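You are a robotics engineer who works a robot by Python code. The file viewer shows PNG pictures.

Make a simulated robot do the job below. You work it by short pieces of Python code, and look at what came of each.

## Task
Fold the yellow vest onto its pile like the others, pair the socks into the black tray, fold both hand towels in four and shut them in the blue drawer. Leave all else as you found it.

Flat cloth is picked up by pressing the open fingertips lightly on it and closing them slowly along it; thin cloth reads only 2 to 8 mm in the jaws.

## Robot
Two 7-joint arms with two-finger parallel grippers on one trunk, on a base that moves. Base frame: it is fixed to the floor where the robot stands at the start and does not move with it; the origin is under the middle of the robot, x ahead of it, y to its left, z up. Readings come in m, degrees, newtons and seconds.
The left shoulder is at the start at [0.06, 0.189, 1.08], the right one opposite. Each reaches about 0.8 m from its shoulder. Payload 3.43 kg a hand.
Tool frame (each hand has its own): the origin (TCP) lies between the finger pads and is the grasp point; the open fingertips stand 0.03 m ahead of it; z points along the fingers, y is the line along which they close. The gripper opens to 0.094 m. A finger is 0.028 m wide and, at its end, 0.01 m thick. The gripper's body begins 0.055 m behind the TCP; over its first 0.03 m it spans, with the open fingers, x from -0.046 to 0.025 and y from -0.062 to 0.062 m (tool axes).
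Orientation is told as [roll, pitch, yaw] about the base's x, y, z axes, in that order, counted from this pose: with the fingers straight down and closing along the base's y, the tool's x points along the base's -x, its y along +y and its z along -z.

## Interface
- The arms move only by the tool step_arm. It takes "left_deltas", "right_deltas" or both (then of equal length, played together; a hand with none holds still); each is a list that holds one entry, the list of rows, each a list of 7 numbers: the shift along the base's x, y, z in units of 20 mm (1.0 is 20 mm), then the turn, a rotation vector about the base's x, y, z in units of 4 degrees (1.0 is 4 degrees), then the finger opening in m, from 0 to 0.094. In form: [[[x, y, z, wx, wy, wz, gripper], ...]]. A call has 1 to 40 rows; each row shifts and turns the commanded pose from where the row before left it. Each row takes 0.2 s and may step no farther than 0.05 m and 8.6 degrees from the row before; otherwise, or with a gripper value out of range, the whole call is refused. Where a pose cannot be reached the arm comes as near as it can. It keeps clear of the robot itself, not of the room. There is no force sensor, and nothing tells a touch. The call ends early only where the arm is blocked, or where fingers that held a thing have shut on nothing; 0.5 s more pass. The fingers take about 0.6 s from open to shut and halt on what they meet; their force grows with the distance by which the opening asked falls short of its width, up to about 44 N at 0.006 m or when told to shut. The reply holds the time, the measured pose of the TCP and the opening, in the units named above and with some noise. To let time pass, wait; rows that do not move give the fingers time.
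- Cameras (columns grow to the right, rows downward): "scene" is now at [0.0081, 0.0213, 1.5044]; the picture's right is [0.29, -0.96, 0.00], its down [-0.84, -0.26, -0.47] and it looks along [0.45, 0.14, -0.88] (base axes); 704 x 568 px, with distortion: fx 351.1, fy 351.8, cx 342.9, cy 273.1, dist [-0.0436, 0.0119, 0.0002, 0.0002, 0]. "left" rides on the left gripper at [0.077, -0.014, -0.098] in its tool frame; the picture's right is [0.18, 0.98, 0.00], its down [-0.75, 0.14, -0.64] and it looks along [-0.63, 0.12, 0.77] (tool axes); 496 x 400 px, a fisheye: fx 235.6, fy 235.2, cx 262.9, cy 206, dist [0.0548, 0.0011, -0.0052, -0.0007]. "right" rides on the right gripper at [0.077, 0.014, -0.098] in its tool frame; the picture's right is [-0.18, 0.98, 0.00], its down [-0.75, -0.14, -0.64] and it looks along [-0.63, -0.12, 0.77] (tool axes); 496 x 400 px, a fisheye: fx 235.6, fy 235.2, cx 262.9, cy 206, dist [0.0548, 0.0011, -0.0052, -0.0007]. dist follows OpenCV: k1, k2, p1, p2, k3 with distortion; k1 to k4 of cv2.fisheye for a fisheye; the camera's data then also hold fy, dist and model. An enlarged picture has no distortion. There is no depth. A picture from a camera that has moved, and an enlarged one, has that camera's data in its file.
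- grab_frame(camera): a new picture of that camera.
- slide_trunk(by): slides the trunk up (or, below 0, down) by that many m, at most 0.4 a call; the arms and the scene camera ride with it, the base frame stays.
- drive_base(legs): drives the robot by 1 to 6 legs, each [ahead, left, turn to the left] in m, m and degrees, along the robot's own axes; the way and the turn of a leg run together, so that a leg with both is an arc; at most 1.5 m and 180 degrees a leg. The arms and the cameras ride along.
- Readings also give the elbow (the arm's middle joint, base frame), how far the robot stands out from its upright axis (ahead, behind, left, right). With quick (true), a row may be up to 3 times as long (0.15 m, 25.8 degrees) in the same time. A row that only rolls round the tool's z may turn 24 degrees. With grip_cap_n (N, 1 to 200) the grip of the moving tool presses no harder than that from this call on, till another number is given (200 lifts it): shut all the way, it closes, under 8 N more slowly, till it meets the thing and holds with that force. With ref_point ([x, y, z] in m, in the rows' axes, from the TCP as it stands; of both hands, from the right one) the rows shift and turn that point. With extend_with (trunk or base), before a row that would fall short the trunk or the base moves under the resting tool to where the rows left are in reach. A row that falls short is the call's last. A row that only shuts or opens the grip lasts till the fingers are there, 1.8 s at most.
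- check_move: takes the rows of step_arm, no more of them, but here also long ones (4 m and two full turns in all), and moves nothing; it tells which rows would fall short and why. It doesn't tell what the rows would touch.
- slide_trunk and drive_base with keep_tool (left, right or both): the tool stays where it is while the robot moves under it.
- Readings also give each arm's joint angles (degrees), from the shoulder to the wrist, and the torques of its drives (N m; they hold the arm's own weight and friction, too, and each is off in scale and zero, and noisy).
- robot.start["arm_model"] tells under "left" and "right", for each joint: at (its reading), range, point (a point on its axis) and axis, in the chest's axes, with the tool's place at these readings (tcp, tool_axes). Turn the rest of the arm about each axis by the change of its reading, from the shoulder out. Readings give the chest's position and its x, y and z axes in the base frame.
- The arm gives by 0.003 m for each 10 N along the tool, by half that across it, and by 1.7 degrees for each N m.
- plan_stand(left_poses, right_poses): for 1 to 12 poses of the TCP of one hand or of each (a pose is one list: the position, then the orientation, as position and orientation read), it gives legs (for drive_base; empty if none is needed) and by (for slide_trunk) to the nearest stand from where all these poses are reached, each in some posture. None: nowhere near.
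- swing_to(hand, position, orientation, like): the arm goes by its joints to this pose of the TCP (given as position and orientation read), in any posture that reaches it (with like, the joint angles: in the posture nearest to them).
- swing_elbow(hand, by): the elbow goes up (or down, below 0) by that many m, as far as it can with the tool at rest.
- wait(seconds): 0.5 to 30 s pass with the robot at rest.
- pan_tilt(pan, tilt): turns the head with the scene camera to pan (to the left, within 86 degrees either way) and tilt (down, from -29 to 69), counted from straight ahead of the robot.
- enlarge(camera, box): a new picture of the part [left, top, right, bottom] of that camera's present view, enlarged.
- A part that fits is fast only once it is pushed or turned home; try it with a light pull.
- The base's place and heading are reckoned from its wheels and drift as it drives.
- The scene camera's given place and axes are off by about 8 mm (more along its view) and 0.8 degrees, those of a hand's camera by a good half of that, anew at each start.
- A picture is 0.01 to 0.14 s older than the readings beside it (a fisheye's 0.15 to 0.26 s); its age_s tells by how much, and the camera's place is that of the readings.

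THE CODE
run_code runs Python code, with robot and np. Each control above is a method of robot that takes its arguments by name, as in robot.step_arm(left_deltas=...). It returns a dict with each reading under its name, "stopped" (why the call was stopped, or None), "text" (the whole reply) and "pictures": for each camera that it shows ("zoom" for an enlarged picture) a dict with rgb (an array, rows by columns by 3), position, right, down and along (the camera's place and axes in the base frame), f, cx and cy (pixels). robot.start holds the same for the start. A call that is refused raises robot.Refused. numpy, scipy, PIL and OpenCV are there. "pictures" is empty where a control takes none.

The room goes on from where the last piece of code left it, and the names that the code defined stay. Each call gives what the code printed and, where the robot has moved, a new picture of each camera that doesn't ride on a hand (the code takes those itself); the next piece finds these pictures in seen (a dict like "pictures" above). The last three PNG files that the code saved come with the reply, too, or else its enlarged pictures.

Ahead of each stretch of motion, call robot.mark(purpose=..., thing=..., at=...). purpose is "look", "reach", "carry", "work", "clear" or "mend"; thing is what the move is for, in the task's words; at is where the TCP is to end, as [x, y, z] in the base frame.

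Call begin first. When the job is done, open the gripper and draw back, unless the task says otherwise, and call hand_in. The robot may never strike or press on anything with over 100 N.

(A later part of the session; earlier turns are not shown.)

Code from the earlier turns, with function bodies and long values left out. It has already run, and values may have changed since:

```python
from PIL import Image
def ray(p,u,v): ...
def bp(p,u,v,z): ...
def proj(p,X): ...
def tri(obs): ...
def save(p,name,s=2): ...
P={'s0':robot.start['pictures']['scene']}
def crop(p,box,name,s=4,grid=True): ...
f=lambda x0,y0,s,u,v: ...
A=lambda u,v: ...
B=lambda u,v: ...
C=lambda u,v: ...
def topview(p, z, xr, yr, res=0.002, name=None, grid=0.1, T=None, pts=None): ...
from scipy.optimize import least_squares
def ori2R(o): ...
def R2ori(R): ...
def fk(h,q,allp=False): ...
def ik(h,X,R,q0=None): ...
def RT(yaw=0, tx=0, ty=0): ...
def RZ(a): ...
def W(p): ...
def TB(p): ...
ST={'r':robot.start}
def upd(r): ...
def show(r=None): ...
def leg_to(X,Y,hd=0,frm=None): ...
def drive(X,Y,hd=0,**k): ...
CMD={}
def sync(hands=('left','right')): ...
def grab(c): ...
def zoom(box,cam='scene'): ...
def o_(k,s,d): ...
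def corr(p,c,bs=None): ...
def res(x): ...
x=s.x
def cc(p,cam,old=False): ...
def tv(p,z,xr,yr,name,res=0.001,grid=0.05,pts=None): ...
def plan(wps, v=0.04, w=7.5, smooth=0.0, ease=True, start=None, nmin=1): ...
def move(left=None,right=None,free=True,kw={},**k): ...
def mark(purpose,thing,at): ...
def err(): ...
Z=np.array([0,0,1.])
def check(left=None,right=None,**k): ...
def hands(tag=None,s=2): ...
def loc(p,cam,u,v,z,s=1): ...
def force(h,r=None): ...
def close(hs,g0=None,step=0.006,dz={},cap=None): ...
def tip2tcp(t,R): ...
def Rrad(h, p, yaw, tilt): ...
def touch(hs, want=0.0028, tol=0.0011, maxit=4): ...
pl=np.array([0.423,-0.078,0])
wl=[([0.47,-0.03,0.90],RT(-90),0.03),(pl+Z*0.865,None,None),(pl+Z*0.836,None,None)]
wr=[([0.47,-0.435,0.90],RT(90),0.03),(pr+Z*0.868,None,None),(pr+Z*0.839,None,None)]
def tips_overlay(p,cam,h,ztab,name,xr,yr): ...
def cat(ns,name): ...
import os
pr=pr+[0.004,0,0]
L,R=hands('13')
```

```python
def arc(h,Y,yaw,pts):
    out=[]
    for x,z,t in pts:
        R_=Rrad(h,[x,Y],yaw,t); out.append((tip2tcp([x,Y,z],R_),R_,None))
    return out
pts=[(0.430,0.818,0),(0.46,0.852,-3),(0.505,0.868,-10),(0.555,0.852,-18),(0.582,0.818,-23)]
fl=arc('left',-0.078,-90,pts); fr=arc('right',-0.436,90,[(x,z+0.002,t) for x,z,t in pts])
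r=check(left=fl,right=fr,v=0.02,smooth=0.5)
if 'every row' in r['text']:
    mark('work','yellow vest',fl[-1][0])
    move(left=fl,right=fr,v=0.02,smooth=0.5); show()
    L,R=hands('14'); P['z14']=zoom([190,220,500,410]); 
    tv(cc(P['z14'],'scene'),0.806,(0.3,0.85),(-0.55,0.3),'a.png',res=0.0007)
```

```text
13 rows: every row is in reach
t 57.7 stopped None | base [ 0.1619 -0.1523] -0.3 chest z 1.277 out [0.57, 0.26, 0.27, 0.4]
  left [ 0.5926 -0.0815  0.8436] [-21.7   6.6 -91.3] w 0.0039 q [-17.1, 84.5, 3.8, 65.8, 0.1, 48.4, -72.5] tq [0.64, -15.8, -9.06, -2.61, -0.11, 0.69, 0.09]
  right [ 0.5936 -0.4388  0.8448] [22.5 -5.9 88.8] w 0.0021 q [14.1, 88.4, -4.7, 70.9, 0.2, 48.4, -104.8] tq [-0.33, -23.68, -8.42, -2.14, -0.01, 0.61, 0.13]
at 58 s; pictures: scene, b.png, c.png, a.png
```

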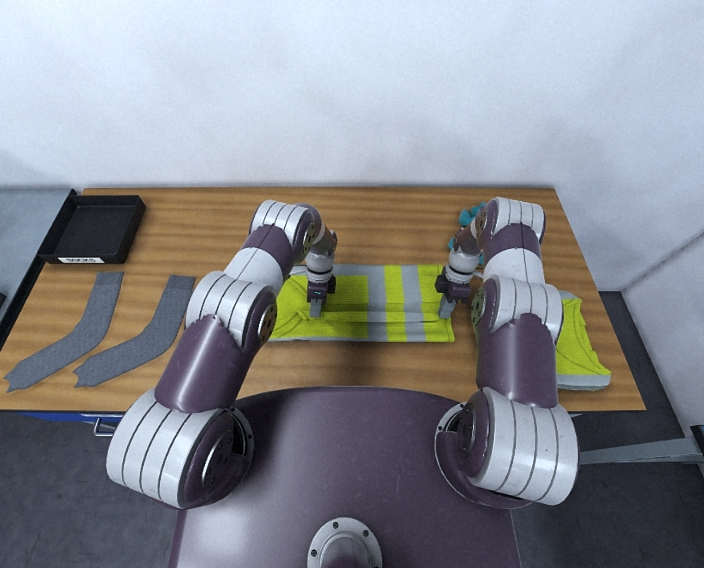

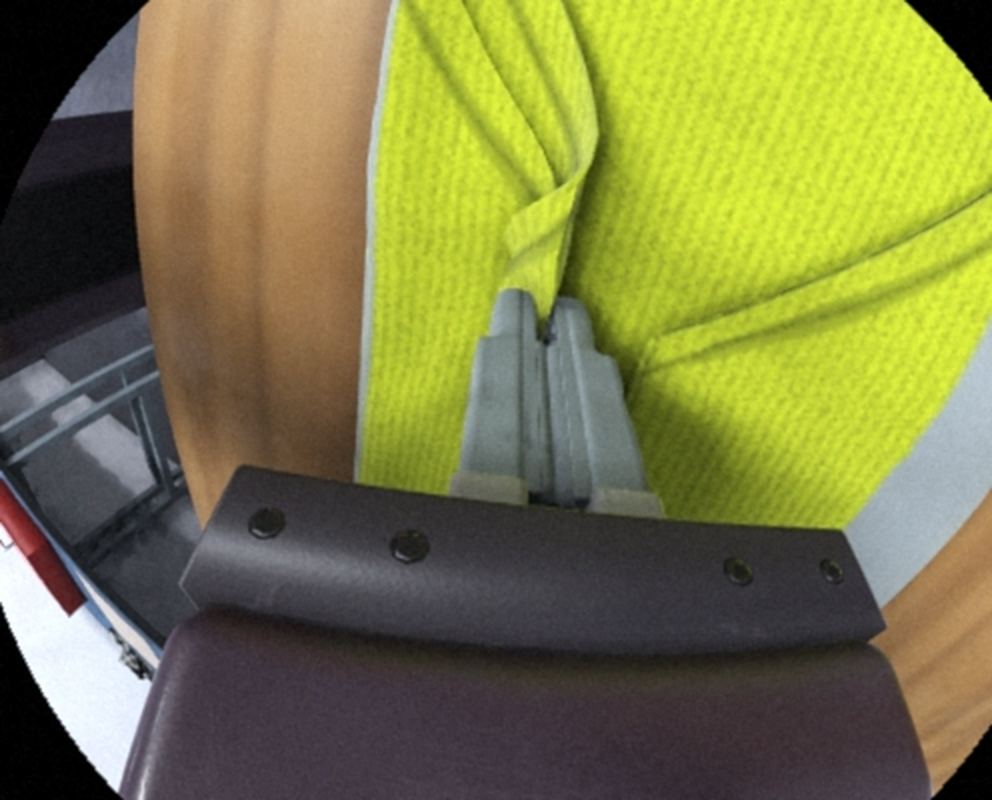

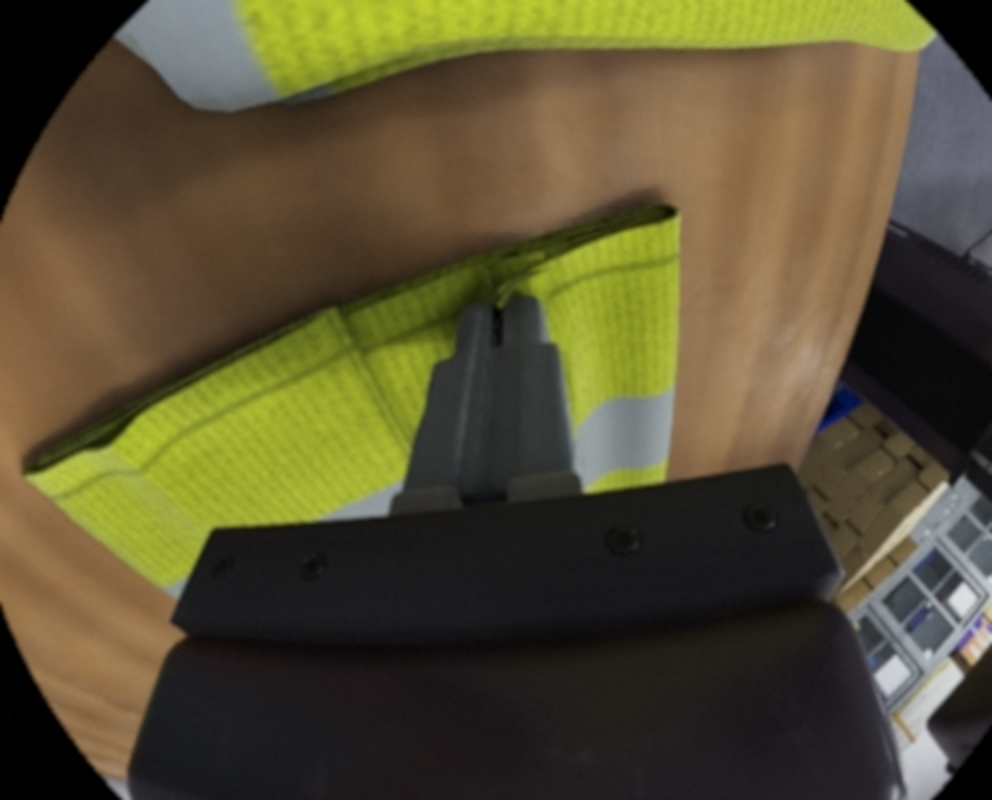

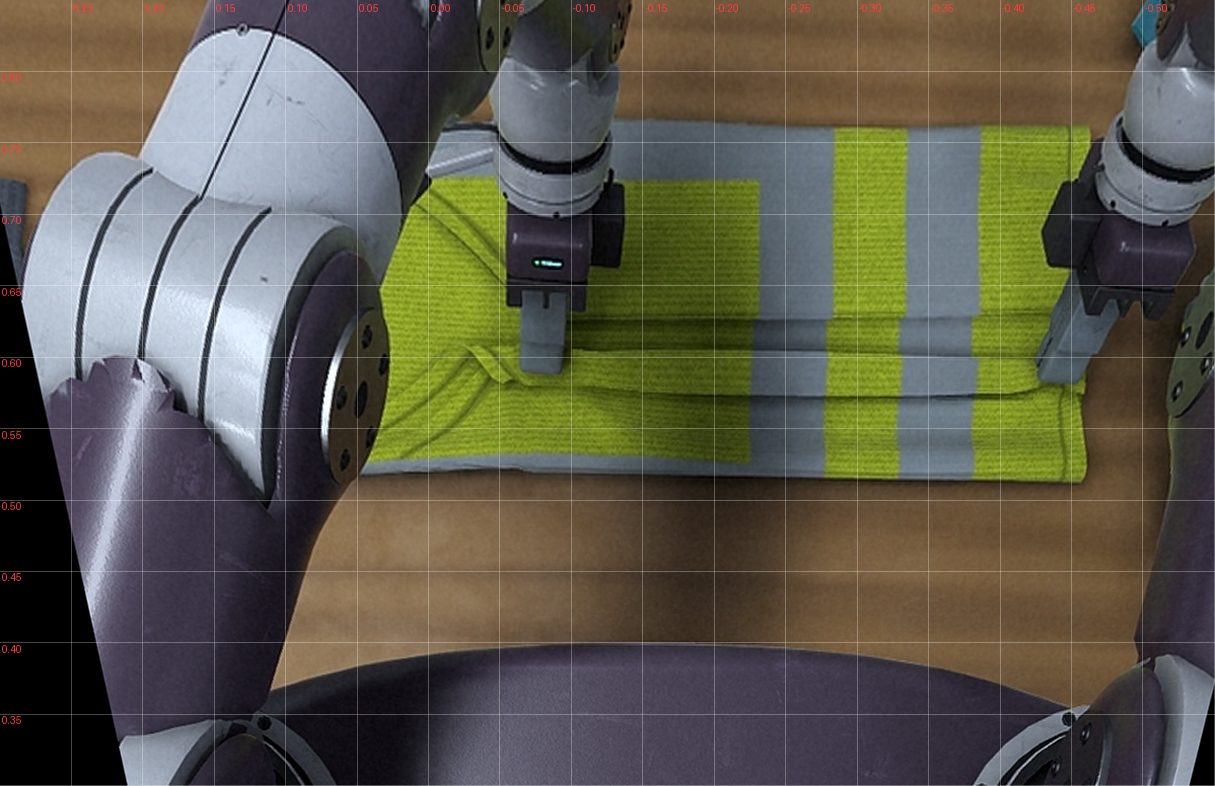

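```python
mark('clear','yellow vest',CMD['left'][0]+[0.05,0,0.03])
sync()
a=CMD['left'][0].copy();b=CMD['right'][0].copy()
move(left=[(a+[0.001,0,0.004],None,0.02),(a+[0.002,0,0.008],None,0.04)],right=[(b+[0.001,0,0.004],None,0.02),(b+[0.002,0,0.008],None,0.04)],nmin=3,free=False)
L,R=hands('15'); P['z15']=zoom([270,250,480,360]); save(P['z15'],'a.png',1.7)
```

```text
at 60 s; pictures: scene, b.png, c.png, a.png
```

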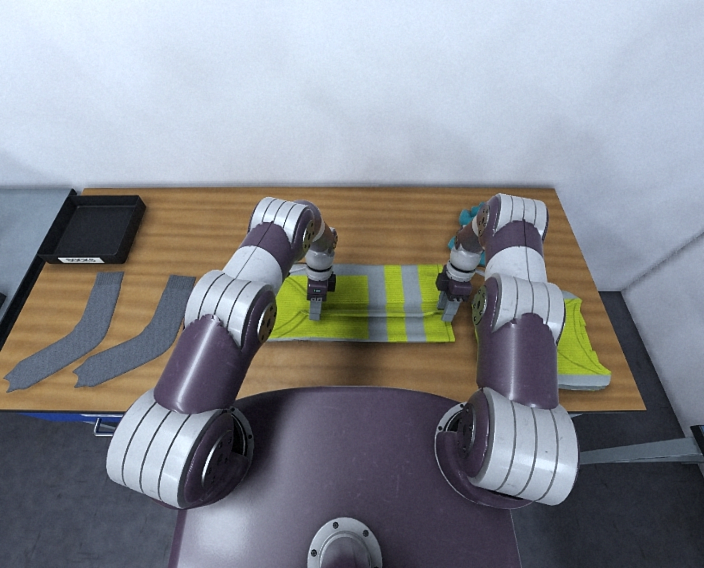

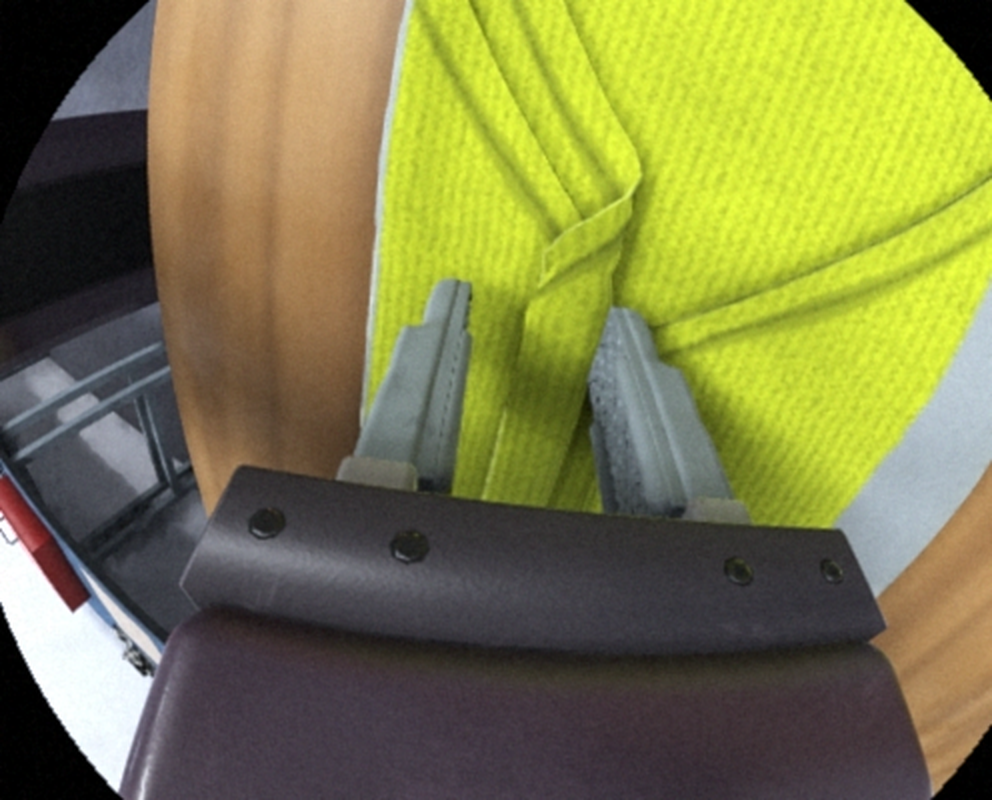

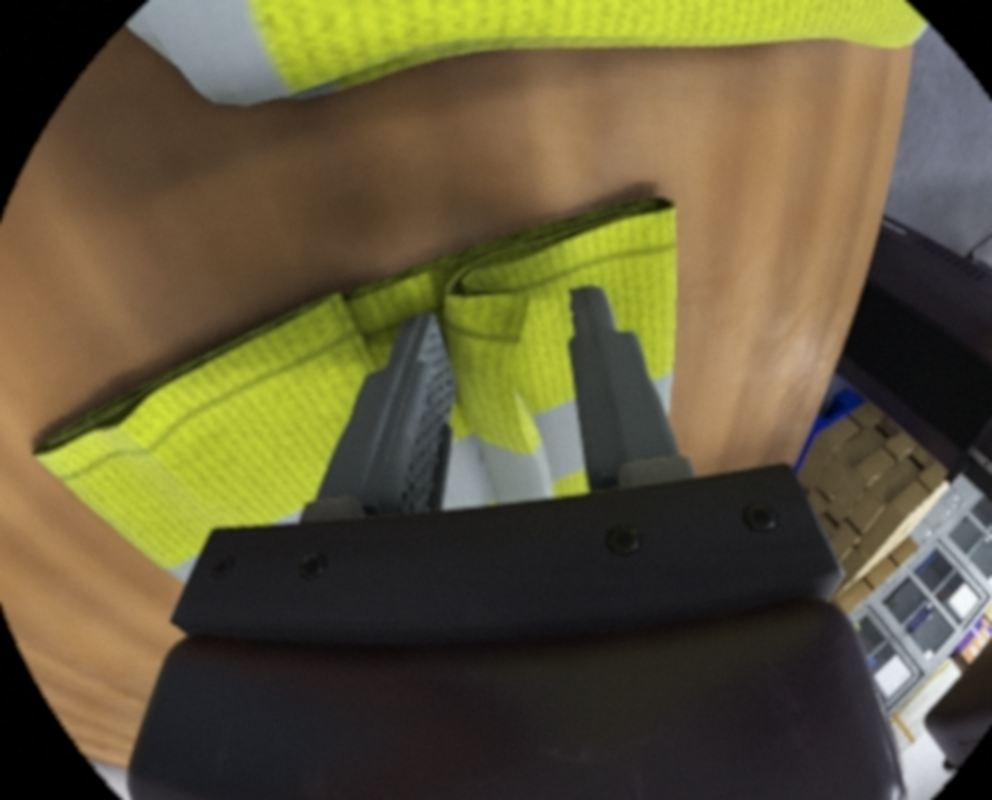

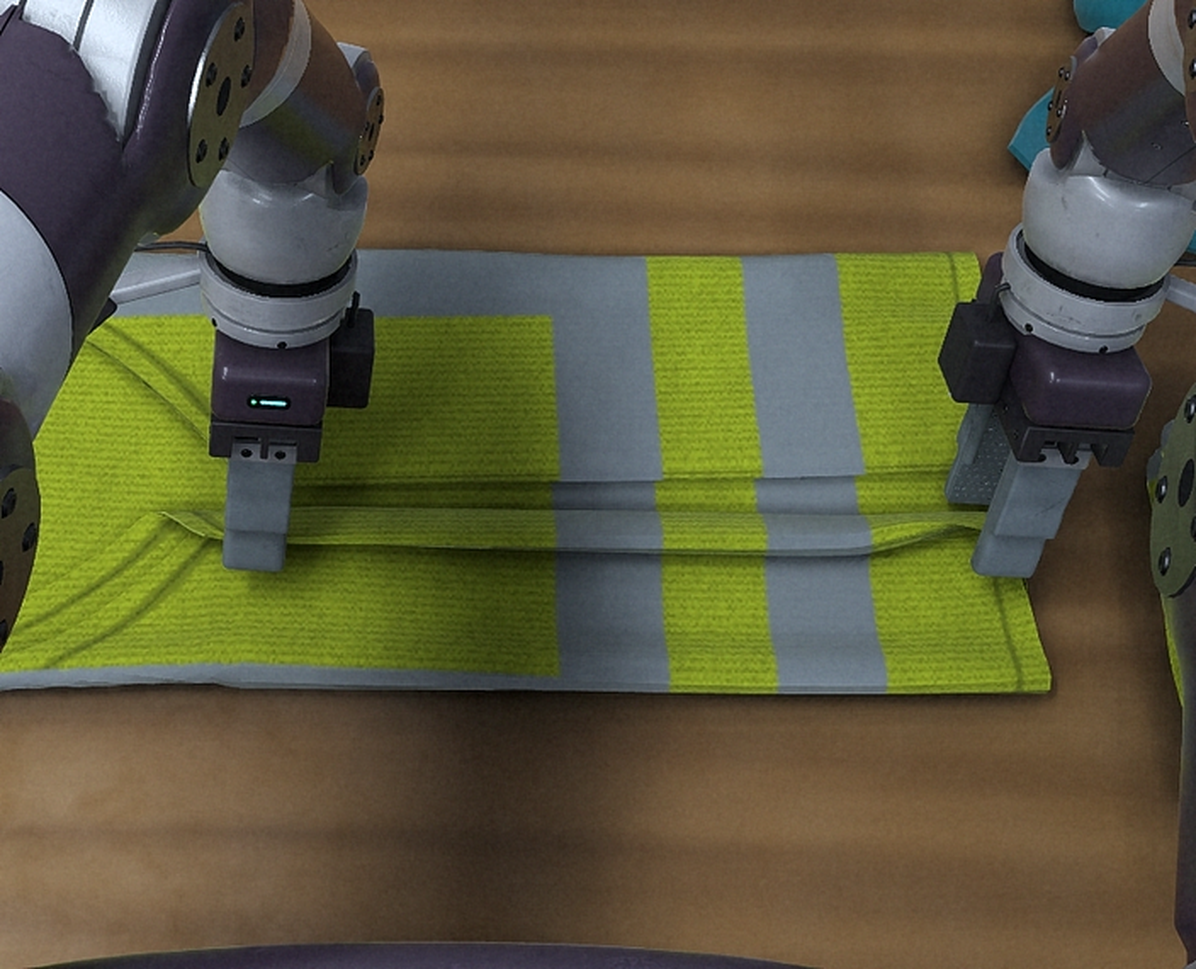

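```python
def nearf(h,Y,yaw,pts,g=0.04):
    out=[]
    for x,z,t in pts:
        R_=Rrad(h,[x,Y],yaw,t); y=R_[:,1]*np.sign(R_[0,1])
        out.append((np.array([x,Y,z])+y*(g/2+0.005)-0.03*R_[:,2],R_,g))
    return out
pts=[(0.556,0.828,-8),(0.555,0.818,10),(0.560,0.8115,14),(0.60,0.8115,14),(0.64,0.8125,14),(0.66,0.84,10),(0.65,0.90,0)]
fl=nearf('left',-0.085,-90,pts); fr=nearf('right',-0.425,90,[(x,z+0.0015,t) for x,z,t in pts])
r=check(left=fl,right=fr,v=0.015)
if 'every row' in r['text']:
    mark('work','yellow vest',fl[-1][0])
    move(left=fl,right=fr,v=0.015,smooth=0.3); show()
    L,R=hands('16'); P['z16']=zoom([190,220,500,410]); 
    tv(cc(P['z16'],'scene'),0.806,(0.4,0.85),(-0.55,0.3),'a.png',res=0.0007)
```

```text
18 rows: every row is in reach
t 64.5 stopped None | base [ 0.1619 -0.1523] -0.3 chest z 1.278 out [0.57, 0.26, 0.27, 0.37]
  left [ 0.6746 -0.0849  0.9306] [  0.1   0.  -89.7] w 0.0399 q [-14.5, 69.5, -0.9, 83.3, -0.1, 27.8, -74.6] tq [0.37, -15.77, -9.75, -3.35, -0.01, 0.12, 0.08]
  right [ 0.6753 -0.4253  0.9327] [-0.1  0.3 89.8] w 0.0399 q [9.7, 61.2, 14.8, 75.0, -0.6, 28.6, -99.5] tq [-0.29, -21.99, -9.96, -2.82, 0.02, 0.17, 0.18]
at 65 s; pictures: scene, b.png, c.png, a.png
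```

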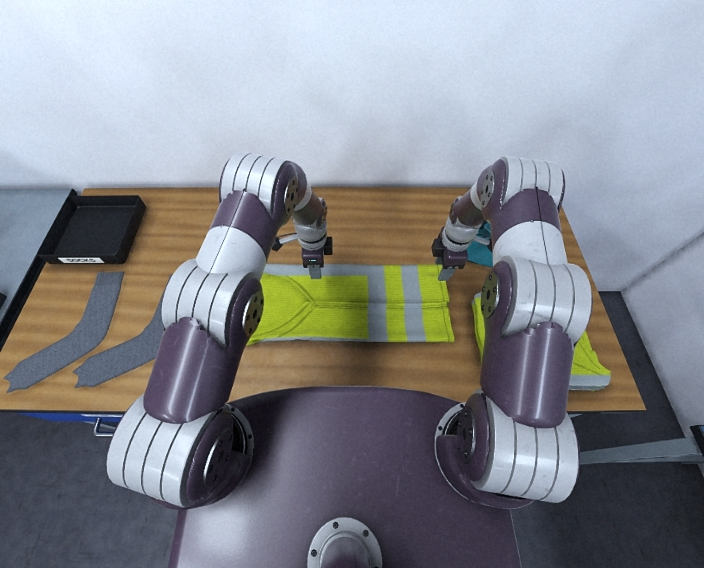

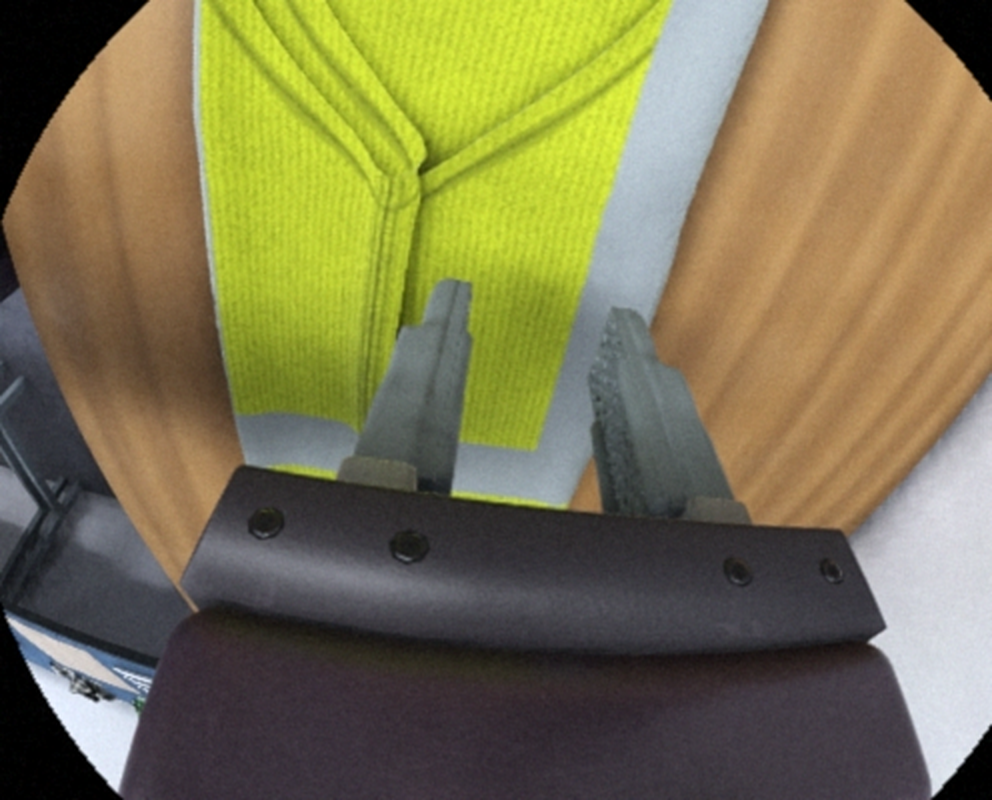

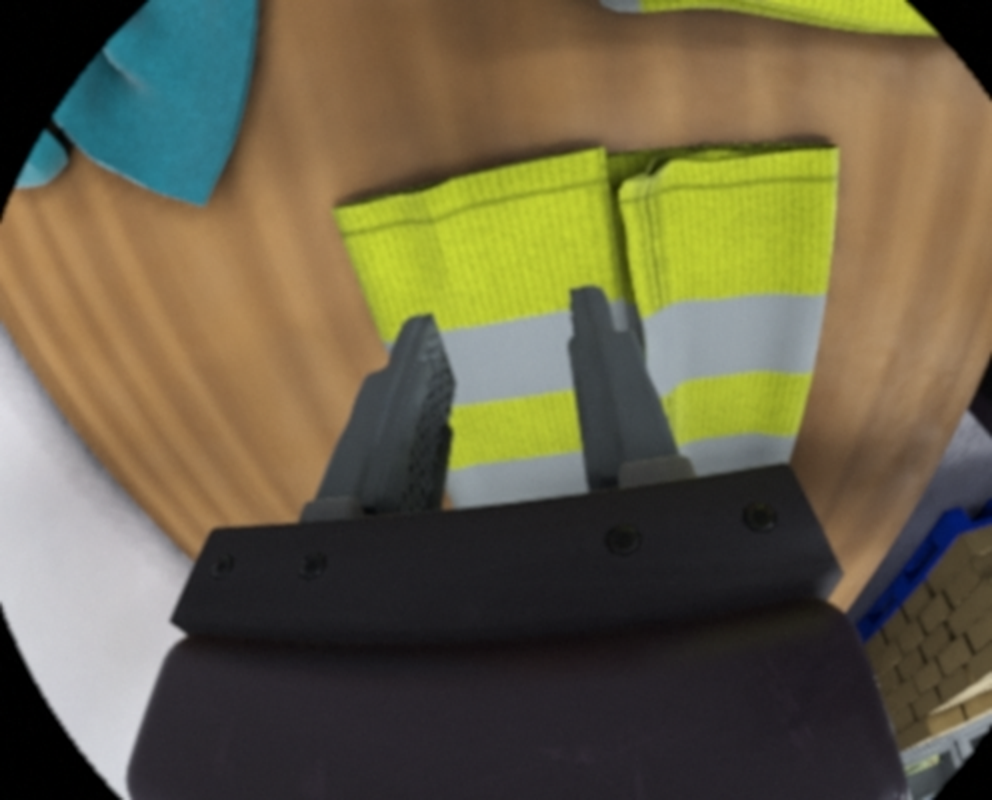

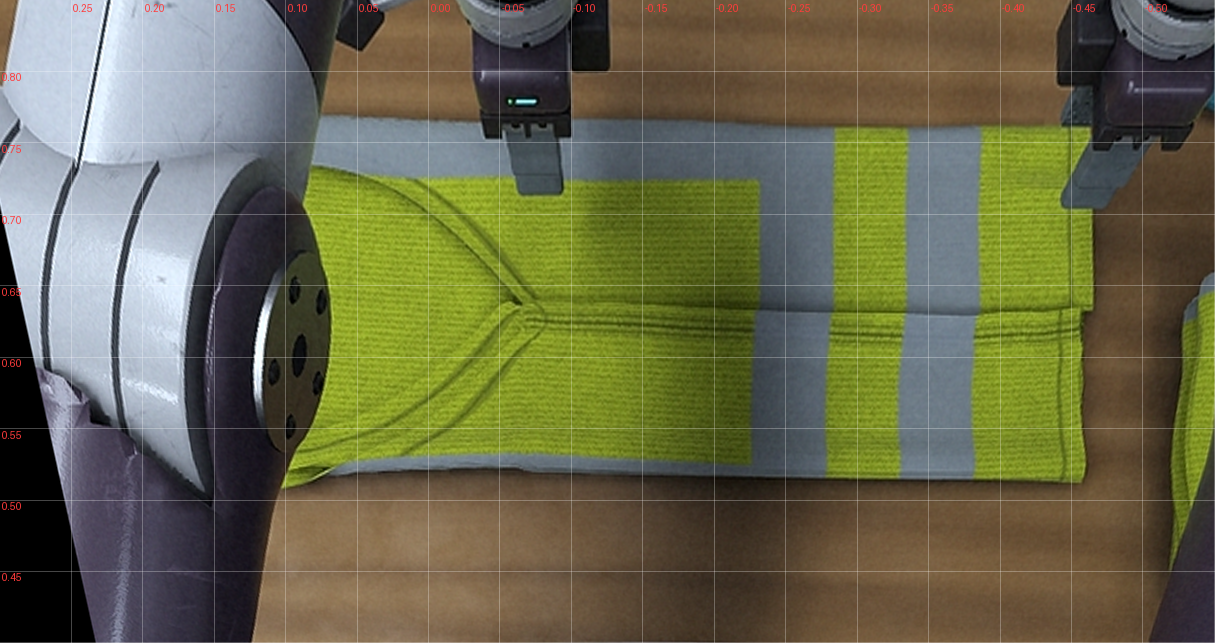

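```python
def planar_ik(h,p,tilt=0.,j3pref=15.):
    # p in chest axes; returns joint points (J2,J3,J4,J6,tcp) for a tool tilted radially, or None
    s=np.array([0.059,0.189 if h=='left' else -0.189,0.]); d=np.array([p[0]-s[0],p[1]-s[1],0]); rr=np.linalg.norm(d); d/=rr
    t=np.radians(tilt); wr=rr-0.205*np.sin(t); wz=p[2]+0.205*np.cos(t)
    L1,L2,L3=0.159,0.1625,0.2728
    best=None
    for j3 in sorted(np.arange(-24,94,4.),key=lambda a:abs(a-j3pref)):
        # link angles from the vertical: a1=j2, a2=j2+j3+12.3, a3=j2+j3+j4-7.4
        b=np.radians(j3+12.3); u=np.array([L2*np.sin(b),L1+L2*np.cos(b)]); U=np.linalg.norm(u); au=np.arctan2(u[0],u[1])
        D=np.hypot(wr,wz); c=(U*U+D*D-L3*L3)/(2*U*D)
        if abs(c)>1: continue
        aU=np.arctan2(wr,wz)-np.arccos(c); j2=np.degrees(aU-au); e=U*np.array([np.sin(aU),np.cos(aU)])
        a3=np.degrees(np.arctan2(wr-e[0],wz-e[1]))%360; j4=a3+7.4-j2-j3; j6=180-tilt-j2-j3-j4
        if -17<j2<154 and 4<j4<146 and -114<j6<54:
            f=lambda r_,z_: s+d*r_+Z*z_
            return np.array([s,f(L1*np.sin(np.radians(j2)),L1*np.cos(np.radians(j2))),f(*e),f(wr,wz),f(rr,p[2])]),(j2,j3,j4,j6)
    return None
print(planar_ik('left',[0.6746-0.162,-0.0849+0.152,0.9306-1.278],0,-0.9)[1], planar_ik('left',[0.4251-0.162,-0.0779+0.152,0.836-1.2736],0,33.8)[1])
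def armgap(A,B):
    def samp(A):
        pts=[];rad=[]
        for i,(r0,r1) in enumerate([(.065,.06),(.06,.06),(.055,.042),(.042,.045)]):
            for t in np.linspace(0,1,7): pts.append(A[i]+(A[i+1]-A[i])*t); rad.append(r0+(r1-r0)*t)
        return np.array(pts),np.array(rad)
    a,ra=samp(A);b,rb=samp(B)
    return (np.linalg.norm(a[:,None]-b[None],axis=2)-ra[:,None]-rb[None]).min()
def feas(bx,by,hd,cz,pl,pr,tl=0,tr=0):
    f=lambda p: RZ(-hd)@(np.array(p)-[bx,by,cz])
    A=planar_ik('left',f(pl),tl);B=planar_ik('right',f(pr),tr)
    if A is None or B is None: return None
    return armgap(A[0],B[0])
for cz in [1.2,1.28]:
 for hd in [0,-15,-30,-40]:
  for bx in [0.22,0.26,0.30]:
    col=bx-0.1*np.cos(np.radians(hd))+0.09*abs(np.sin(np.radians(hd)))
    ok=[y for y in np.arange(-0.6,0.2,0.01) if (feas(bx,0,hd,cz,[0.745,y,0.835],[0.53,y,0.835]) or -1)>0.025 and (RZ(-hd)@[0.53-bx,y,0])[0]>0.24]
    print(cz,hd,bx,'col',round(col,2),(round(min(ok),2),round(max(ok),2)) if ok else None)
```

```text
(np.float64(69.53959791796129), np.float64(0.0), np.float64(81.98430368907657), np.float64(28.476098392962143)) (np.float64(61.20841820958518), np.float64(32.0), np.float64(107.26516877224643), np.float64(-20.473586981831602))
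1.2 0 0.22 col 0.12 None
1.2 0 0.26 col 0.16 None
1.2 0 0.3 col 0.2 None
1.2 -15 0.22 col 0.15 (np.float64(-0.2), np.float64(-0.14))
1.2 -15 0.26 col 0.19 (np.float64(-0.24), np.float64(-0.17))
1.2 -15 0.3 col 0.23 (np.float64(-0.27), np.float64(-0.2))
1.2 -30 0.22 col 0.18 (np.float64(-0.27), np.float64(0.0))
1.2 -30 0.26 col 0.22 (np.float64(-0.31), np.float64(-0.05))
1.2 -30 0.3 col 0.26 (np.float64(-0.33), np.float64(-0.18))
1.2 -40 0.22 col 0.2 (np.float64(-0.32), np.float64(-0.02))
1.2 -40 0.26 col 0.24 (np.float64(-0.35), np.float64(-0.06))
1.2 -40 0.3 col 0.28 (np.float64(-0.37), np.float64(-0.1))
1.28 0 0.22 col 0.12 None
1.28 0 0.26 col 0.16 None
1.28 0 0.3 col 0.2 None
1.28 -15 0.22 col 0.15 (np.float64(-0.17), np.float64(-0.15))
1.28 -15 0.26 col 0.19 (np.float64(-0.21), np.float64(-0.18))
1.28 -15 0.3 col 0.23 (np.float64(-0.25), np.float64(-0.21))
1.28 -30 0.22 col 0.18 (np.float64(-0.25), np.float64(-0.03))
1.28 -30 0.26 col 0.22 (np.float64(-0.28), np.float64(-0.16))
1.28 -30 0.3 col 0.26 (np.float64(-0.31), np.float64(-0.22))
1.28 -40 0.22 col 0.2 (np.float64(-0.29), np.float64(-0.03))
1.28 -40 0.26 col 0.24 (np.float64(-0.33), np.float64(-0.08))
1.28 -40 0.3 col 0.28 (np.float64(-0.35), np.float64(-0.16))
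at 65 s; pictures: none, as the robot has not moved
```

```python
for bx in [0.22,0.24]:
    print(bx,[feas(bx,0,-40,1.277,[0.745,y,z],[0.53,y,z]) for y,z in [(-0.04,0.835),(-0.07,0.835),(-0.07,0.9),(-0.12,0.92),(-0.17,1.0),(-0.23,0.92),(-0.29,0.84),(-0.31,0.84)]])
mark('reach','yellow vest',[0.745,0.152,0.87])
r=drive(0.23,0.22,-40); show()
r=upd(robot.pan_tilt(pan=25,tilt=62))
```

```text
0.22 [np.float64(0.029540209392383915), np.float64(0.0380667028292912), np.float64(0.043660598030161014), np.float64(0.057801764296887666), np.float64(0.0776059872613647), np.float64(0.07711411302452592), np.float64(0.07935666704705993), None]
0.24 [np.float64(0.02301091465535221), np.float64(0.03152520480506074), np.float64(0.03892821480113626), np.float64(0.054448561548820835), np.float64(0.07791769193713305), np.float64(0.07669004718810588), np.float64(0.08171746387928897), np.float64(0.0835428467212023)]
t 67.4 stopped None | base [0.229  0.2236] -40.1 chest z 1.2781 out [0.57, 0.26, 0.27, 0.37]
  left [ 0.6659 -0.0527  0.9305] [   0.1    0.  -129.1] w 0.0399 q [-14.4, 69.6, -0.9, 83.3, -0.1, 27.9, -74.6] tq [0.45, -15.76, -9.85, -3.57, 0.08, 0.15, 0.01]
  right [ 0.45   -0.3161  0.9323] [-0.1  0.3 50.4] w 0.0399 q [9.7, 61.3, 14.9, 75.0, -0.6, 28.6, -99.5] tq [-0.48, -22.18, -10.14, -3.48, -0.01, 0.18, 0.1]
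at 69 s; pictures: scene
```

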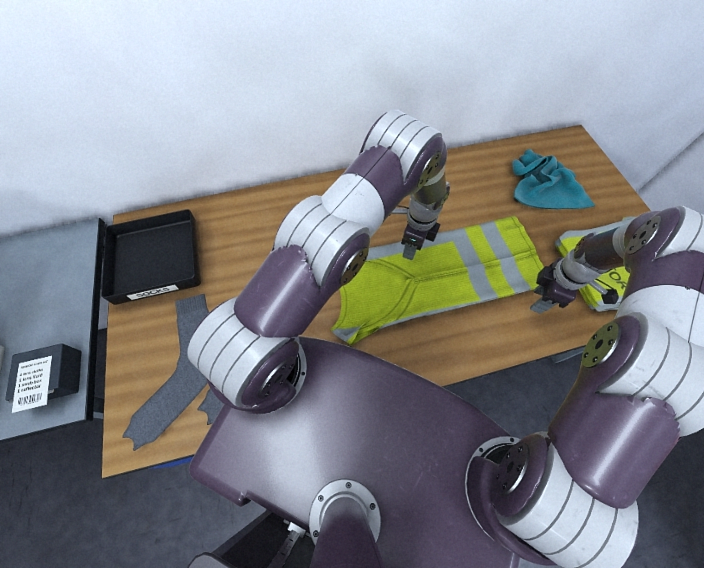

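```python
P['s17']=seen['scene']; P['z17']=zoom([315,195,560,365]); P['z17b']=zoom([320,270,420,355])
tv(cc(P['z17'],'scene'),0.806,(0.4,0.85),(-0.55,0.3),'a.png',res=0.0007)
save(P['z17b'],'b.png',1.4)
tv(cc(P['s17'],'scene'),0.80,(0.2,1.2),(-1.0,0.9),'c.png',res=0.0015,grid=0.1)
```

```text
at 69 s; pictures: a.png, b.png, c.png
```

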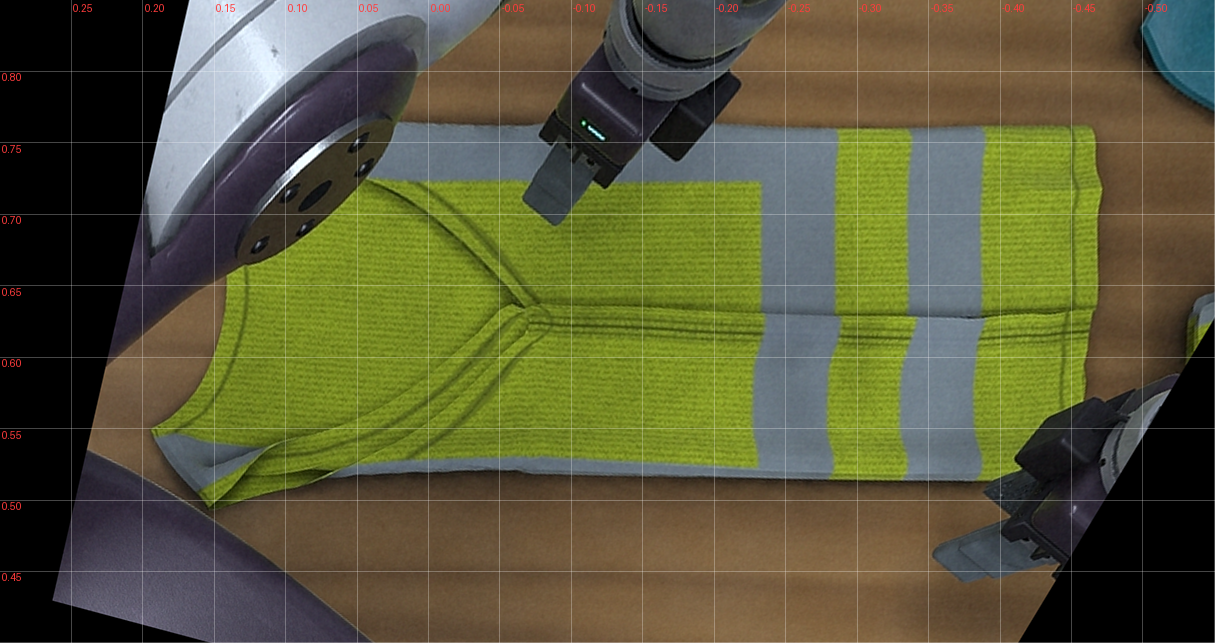

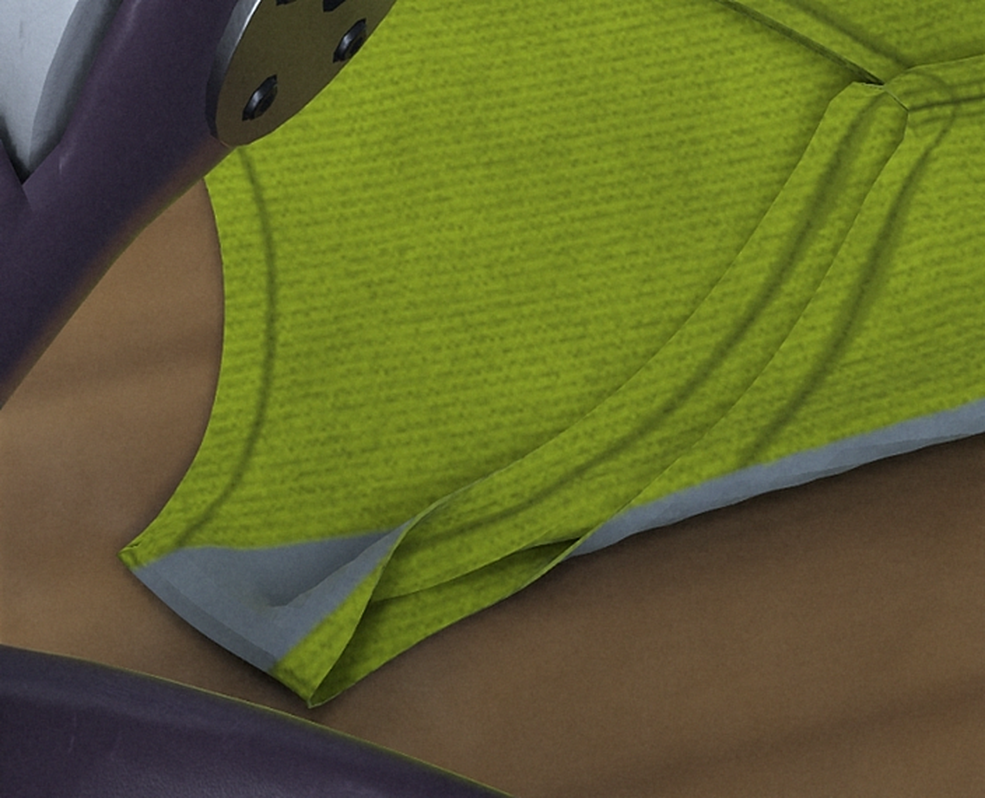

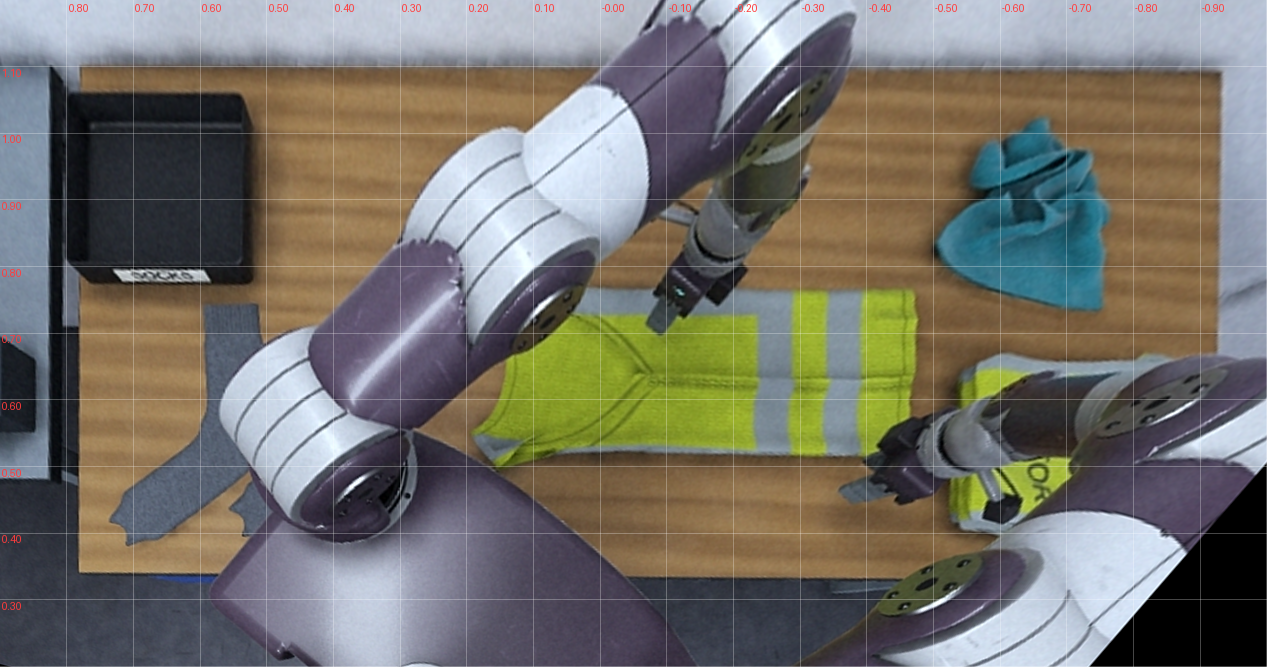

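```python
pl=np.array([0.742,0.143,0]);pr=np.array([0.537,0.145,0])
RLy=RT(-179.5);RRy=RT(0)
wl=[([0.735,0.12,0.91],RT(-170),0.036),(pl+Z*0.875,RLy,None),(pl+Z*0.847,None,None)]
wr=[([0.53,0.08,0.91],RT(5),0.036),(pr+Z*0.877,RRy,None),(pr+Z*0.85,None,None)]
fl=[(pl+Z*0.832,None,0),([0.742,0.04,0.99],None,None),([0.742,-0.07,0.85],None,None)]
fr=[(pr+Z*0.832,None,0),([0.537,0.04,0.99],None,None),([0.537,-0.07,0.85],None,None)]
r=check(left=wl+fl,right=wr+fr)
if 'every row' in r['text']:
    mark('reach','yellow vest',pl+Z*0.835)
    move(left=wl,right=wr,smooth=0.6); show()
    L,R=hands('18')
    tips_overlay(L,'left','left',0.806,'a.png',0.1,0.12); tips_overlay(R,'right','right',0.806,'d.png',0.1,0.12)
    cat(['a.png','d.png'],'a.png'); os.remove('d.png')
```

```text
24 rows: every row is in reach
t 73.2 stopped None | base [0.2289 0.2236] -40.1 chest z 1.2781 out [0.52, 0.26, 0.36, 0.28]
  left [0.7426 0.1419 0.8468] [   0.1    0.  -179.3] w 0.0339 q [11.8, 73.0, 8.7, 88.3, 0.1, 9.9, -151.3] tq [0.34, -15.02, -8.28, -1.78, 0.07, 0.03, 0.04]
  right [0.5364 0.1463 0.8508] [0.1 0.2 0. ] w 0.0369 q [-55.4, 65.3, 24.1, 77.2, 0.3, 13.5, 15.2] tq [0.15, -21.66, -8.49, -1.15, 0.02, 0.07, 0.13]
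at 73 s; pictures: scene, b.png, c.png, a.png
```

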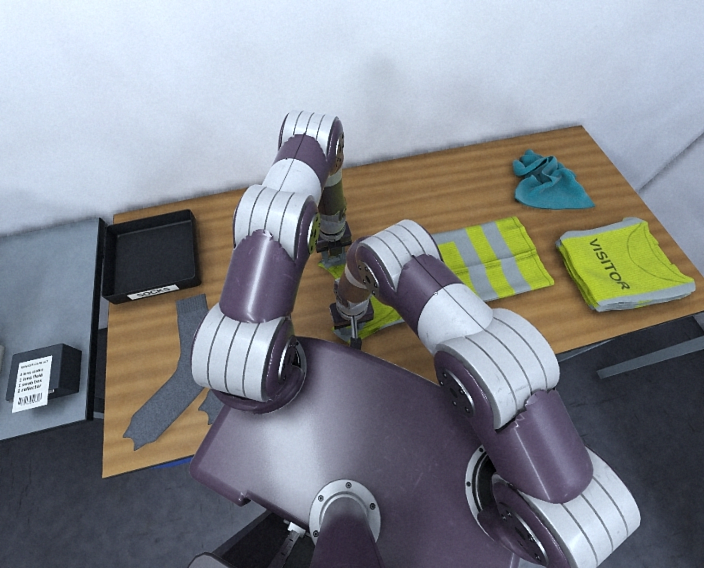

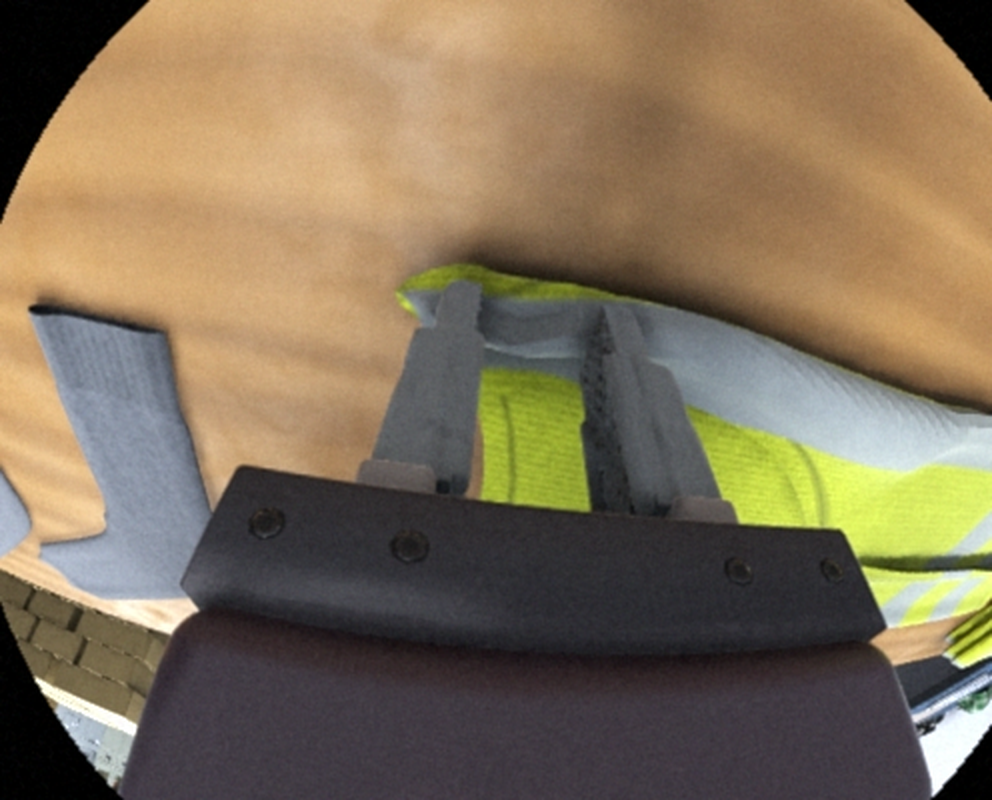

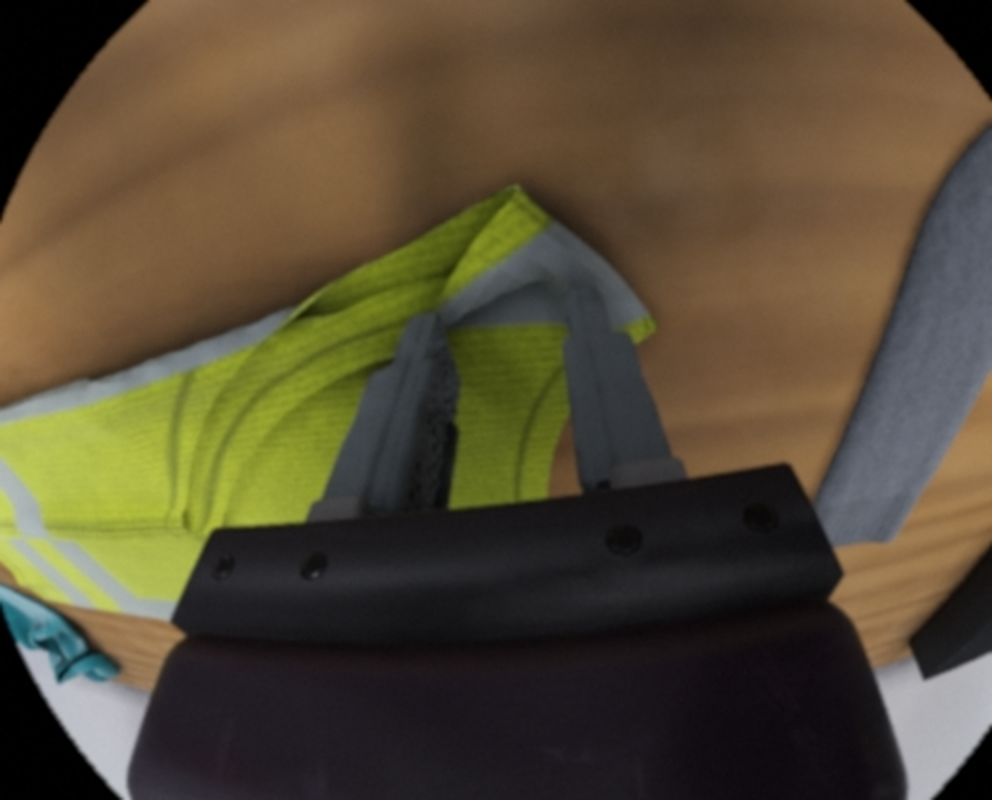

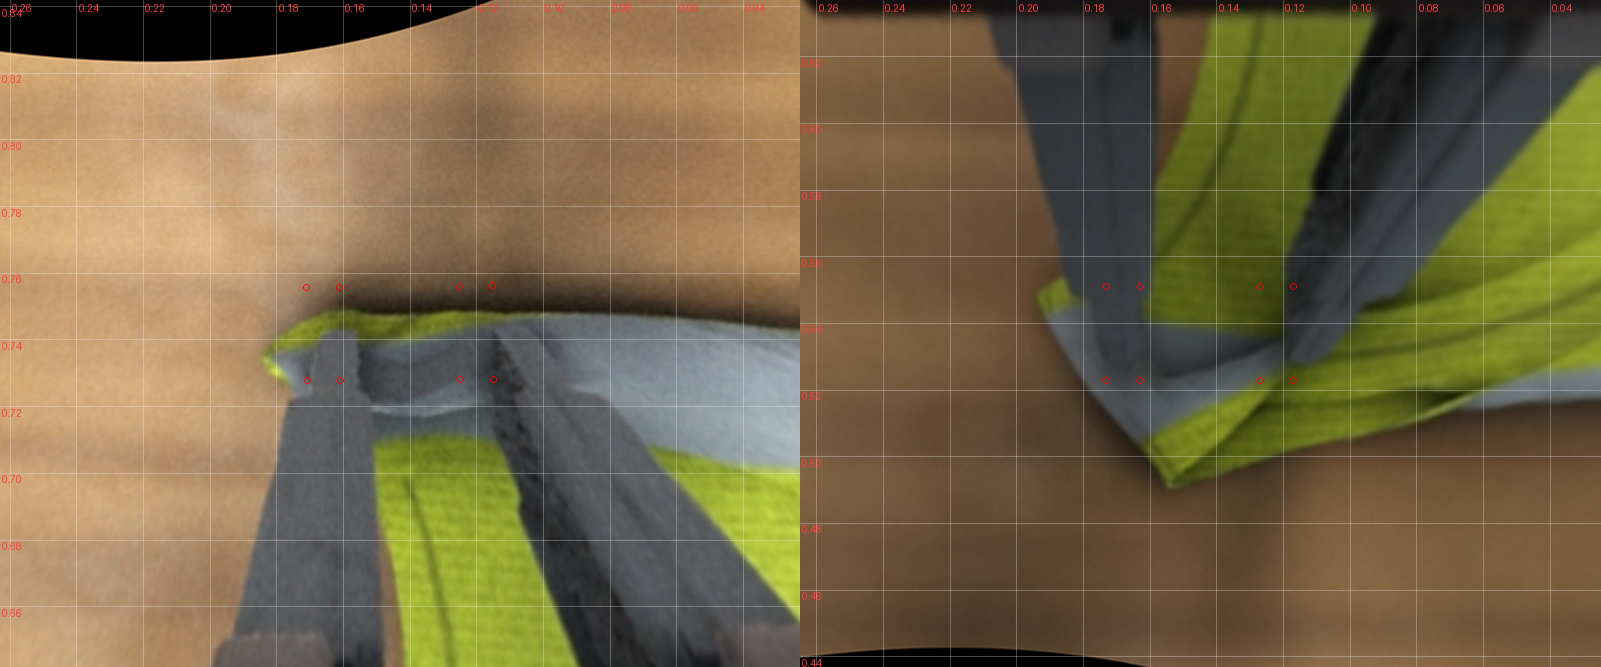

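```python
def toolcam(h):
    sg=1 if h=='left' else -1
    p=P['l5' if h=='left' else 'r5']; return p
# tool pose at the time of l3/r3 is not needed: use the present pictures and readings
r=ST['r']
TIP=[]
for h,p,uv in [('left',L,[(461,282,-1),(618,307,1)]),('right',R,[(427,314,-1),(584,287,1)])]:
    Rh=ori2R(r[h+'_orientation']); X=np.array(r[h+'_position']); g=r[h+'_width']
    for u,v,sg in uv:
        T_=X+Rh@[0.0115,sg*(g/2+0.0045),0.0295]
        TIP.append((h,p,T_,np.array([u,v])/2-0.25))
        print(h,(u,v),'raw',proj(p,T_)[0]*2,'cal',proj(cc(p,h),T_)[0]*2)
def res2(x):
    out=list(res(x)); C=dict(left=x[6:12],right=x[12:18])
    for h,p,T_,uv in TIP: out+=list((proj(corr(p,C[h]),T_)[0]-uv)/1.5)
    out+=[(x[21]-0.803)/0.0015]
    return np.array(out)
s=least_squares(res2,x); x2=s.x
print(s.cost,x2[:6],x2[6:12],x2[12:18],x2[18:22],s.fun[-9:])
CAL=dict(scene=x2[:6],left=x2[6:12],right=x2[12:18]); BS0=x2[18:21].copy()
tips_overlay(L,'left','left',0.81,'a.png',0.1,0.12); tips_overlay(R,'right','right',0.808,'d.png',0.1,0.12)
cat(['a.png','d.png'],'a.png'); os.remove('d.png')
```

```text
left (461, 282) raw [462.1651 300.2764] cal [459.181  262.1559]
left (618, 307) raw [598.9507 322.7604] cal [600.2827 286.7943]
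right (427, 314) raw [446.092  327.9264] cal [438.7658 320.788 ]
right (584, 287) raw [592.6902 303.2461] cal [584.628  296.5953]
52.395162971133054 [-0.0066 -0.004   0.0039 -0.0089  0.0088 -0.0011] [-0.0032  0.0013  0.0072 -0.0244  0.0109 -0.0053] [ 0.0039  0.0048  0.0022  0.0099 -0.0001 -0.0066] [0.0002 0.0002 0.0028 0.8024] [ 1.6407 -1.167  -2.9049 -1.065   2.3687  0.7742 -0.7336  1.4608 -0.4304]
at 73 s; pictures: a.png
```

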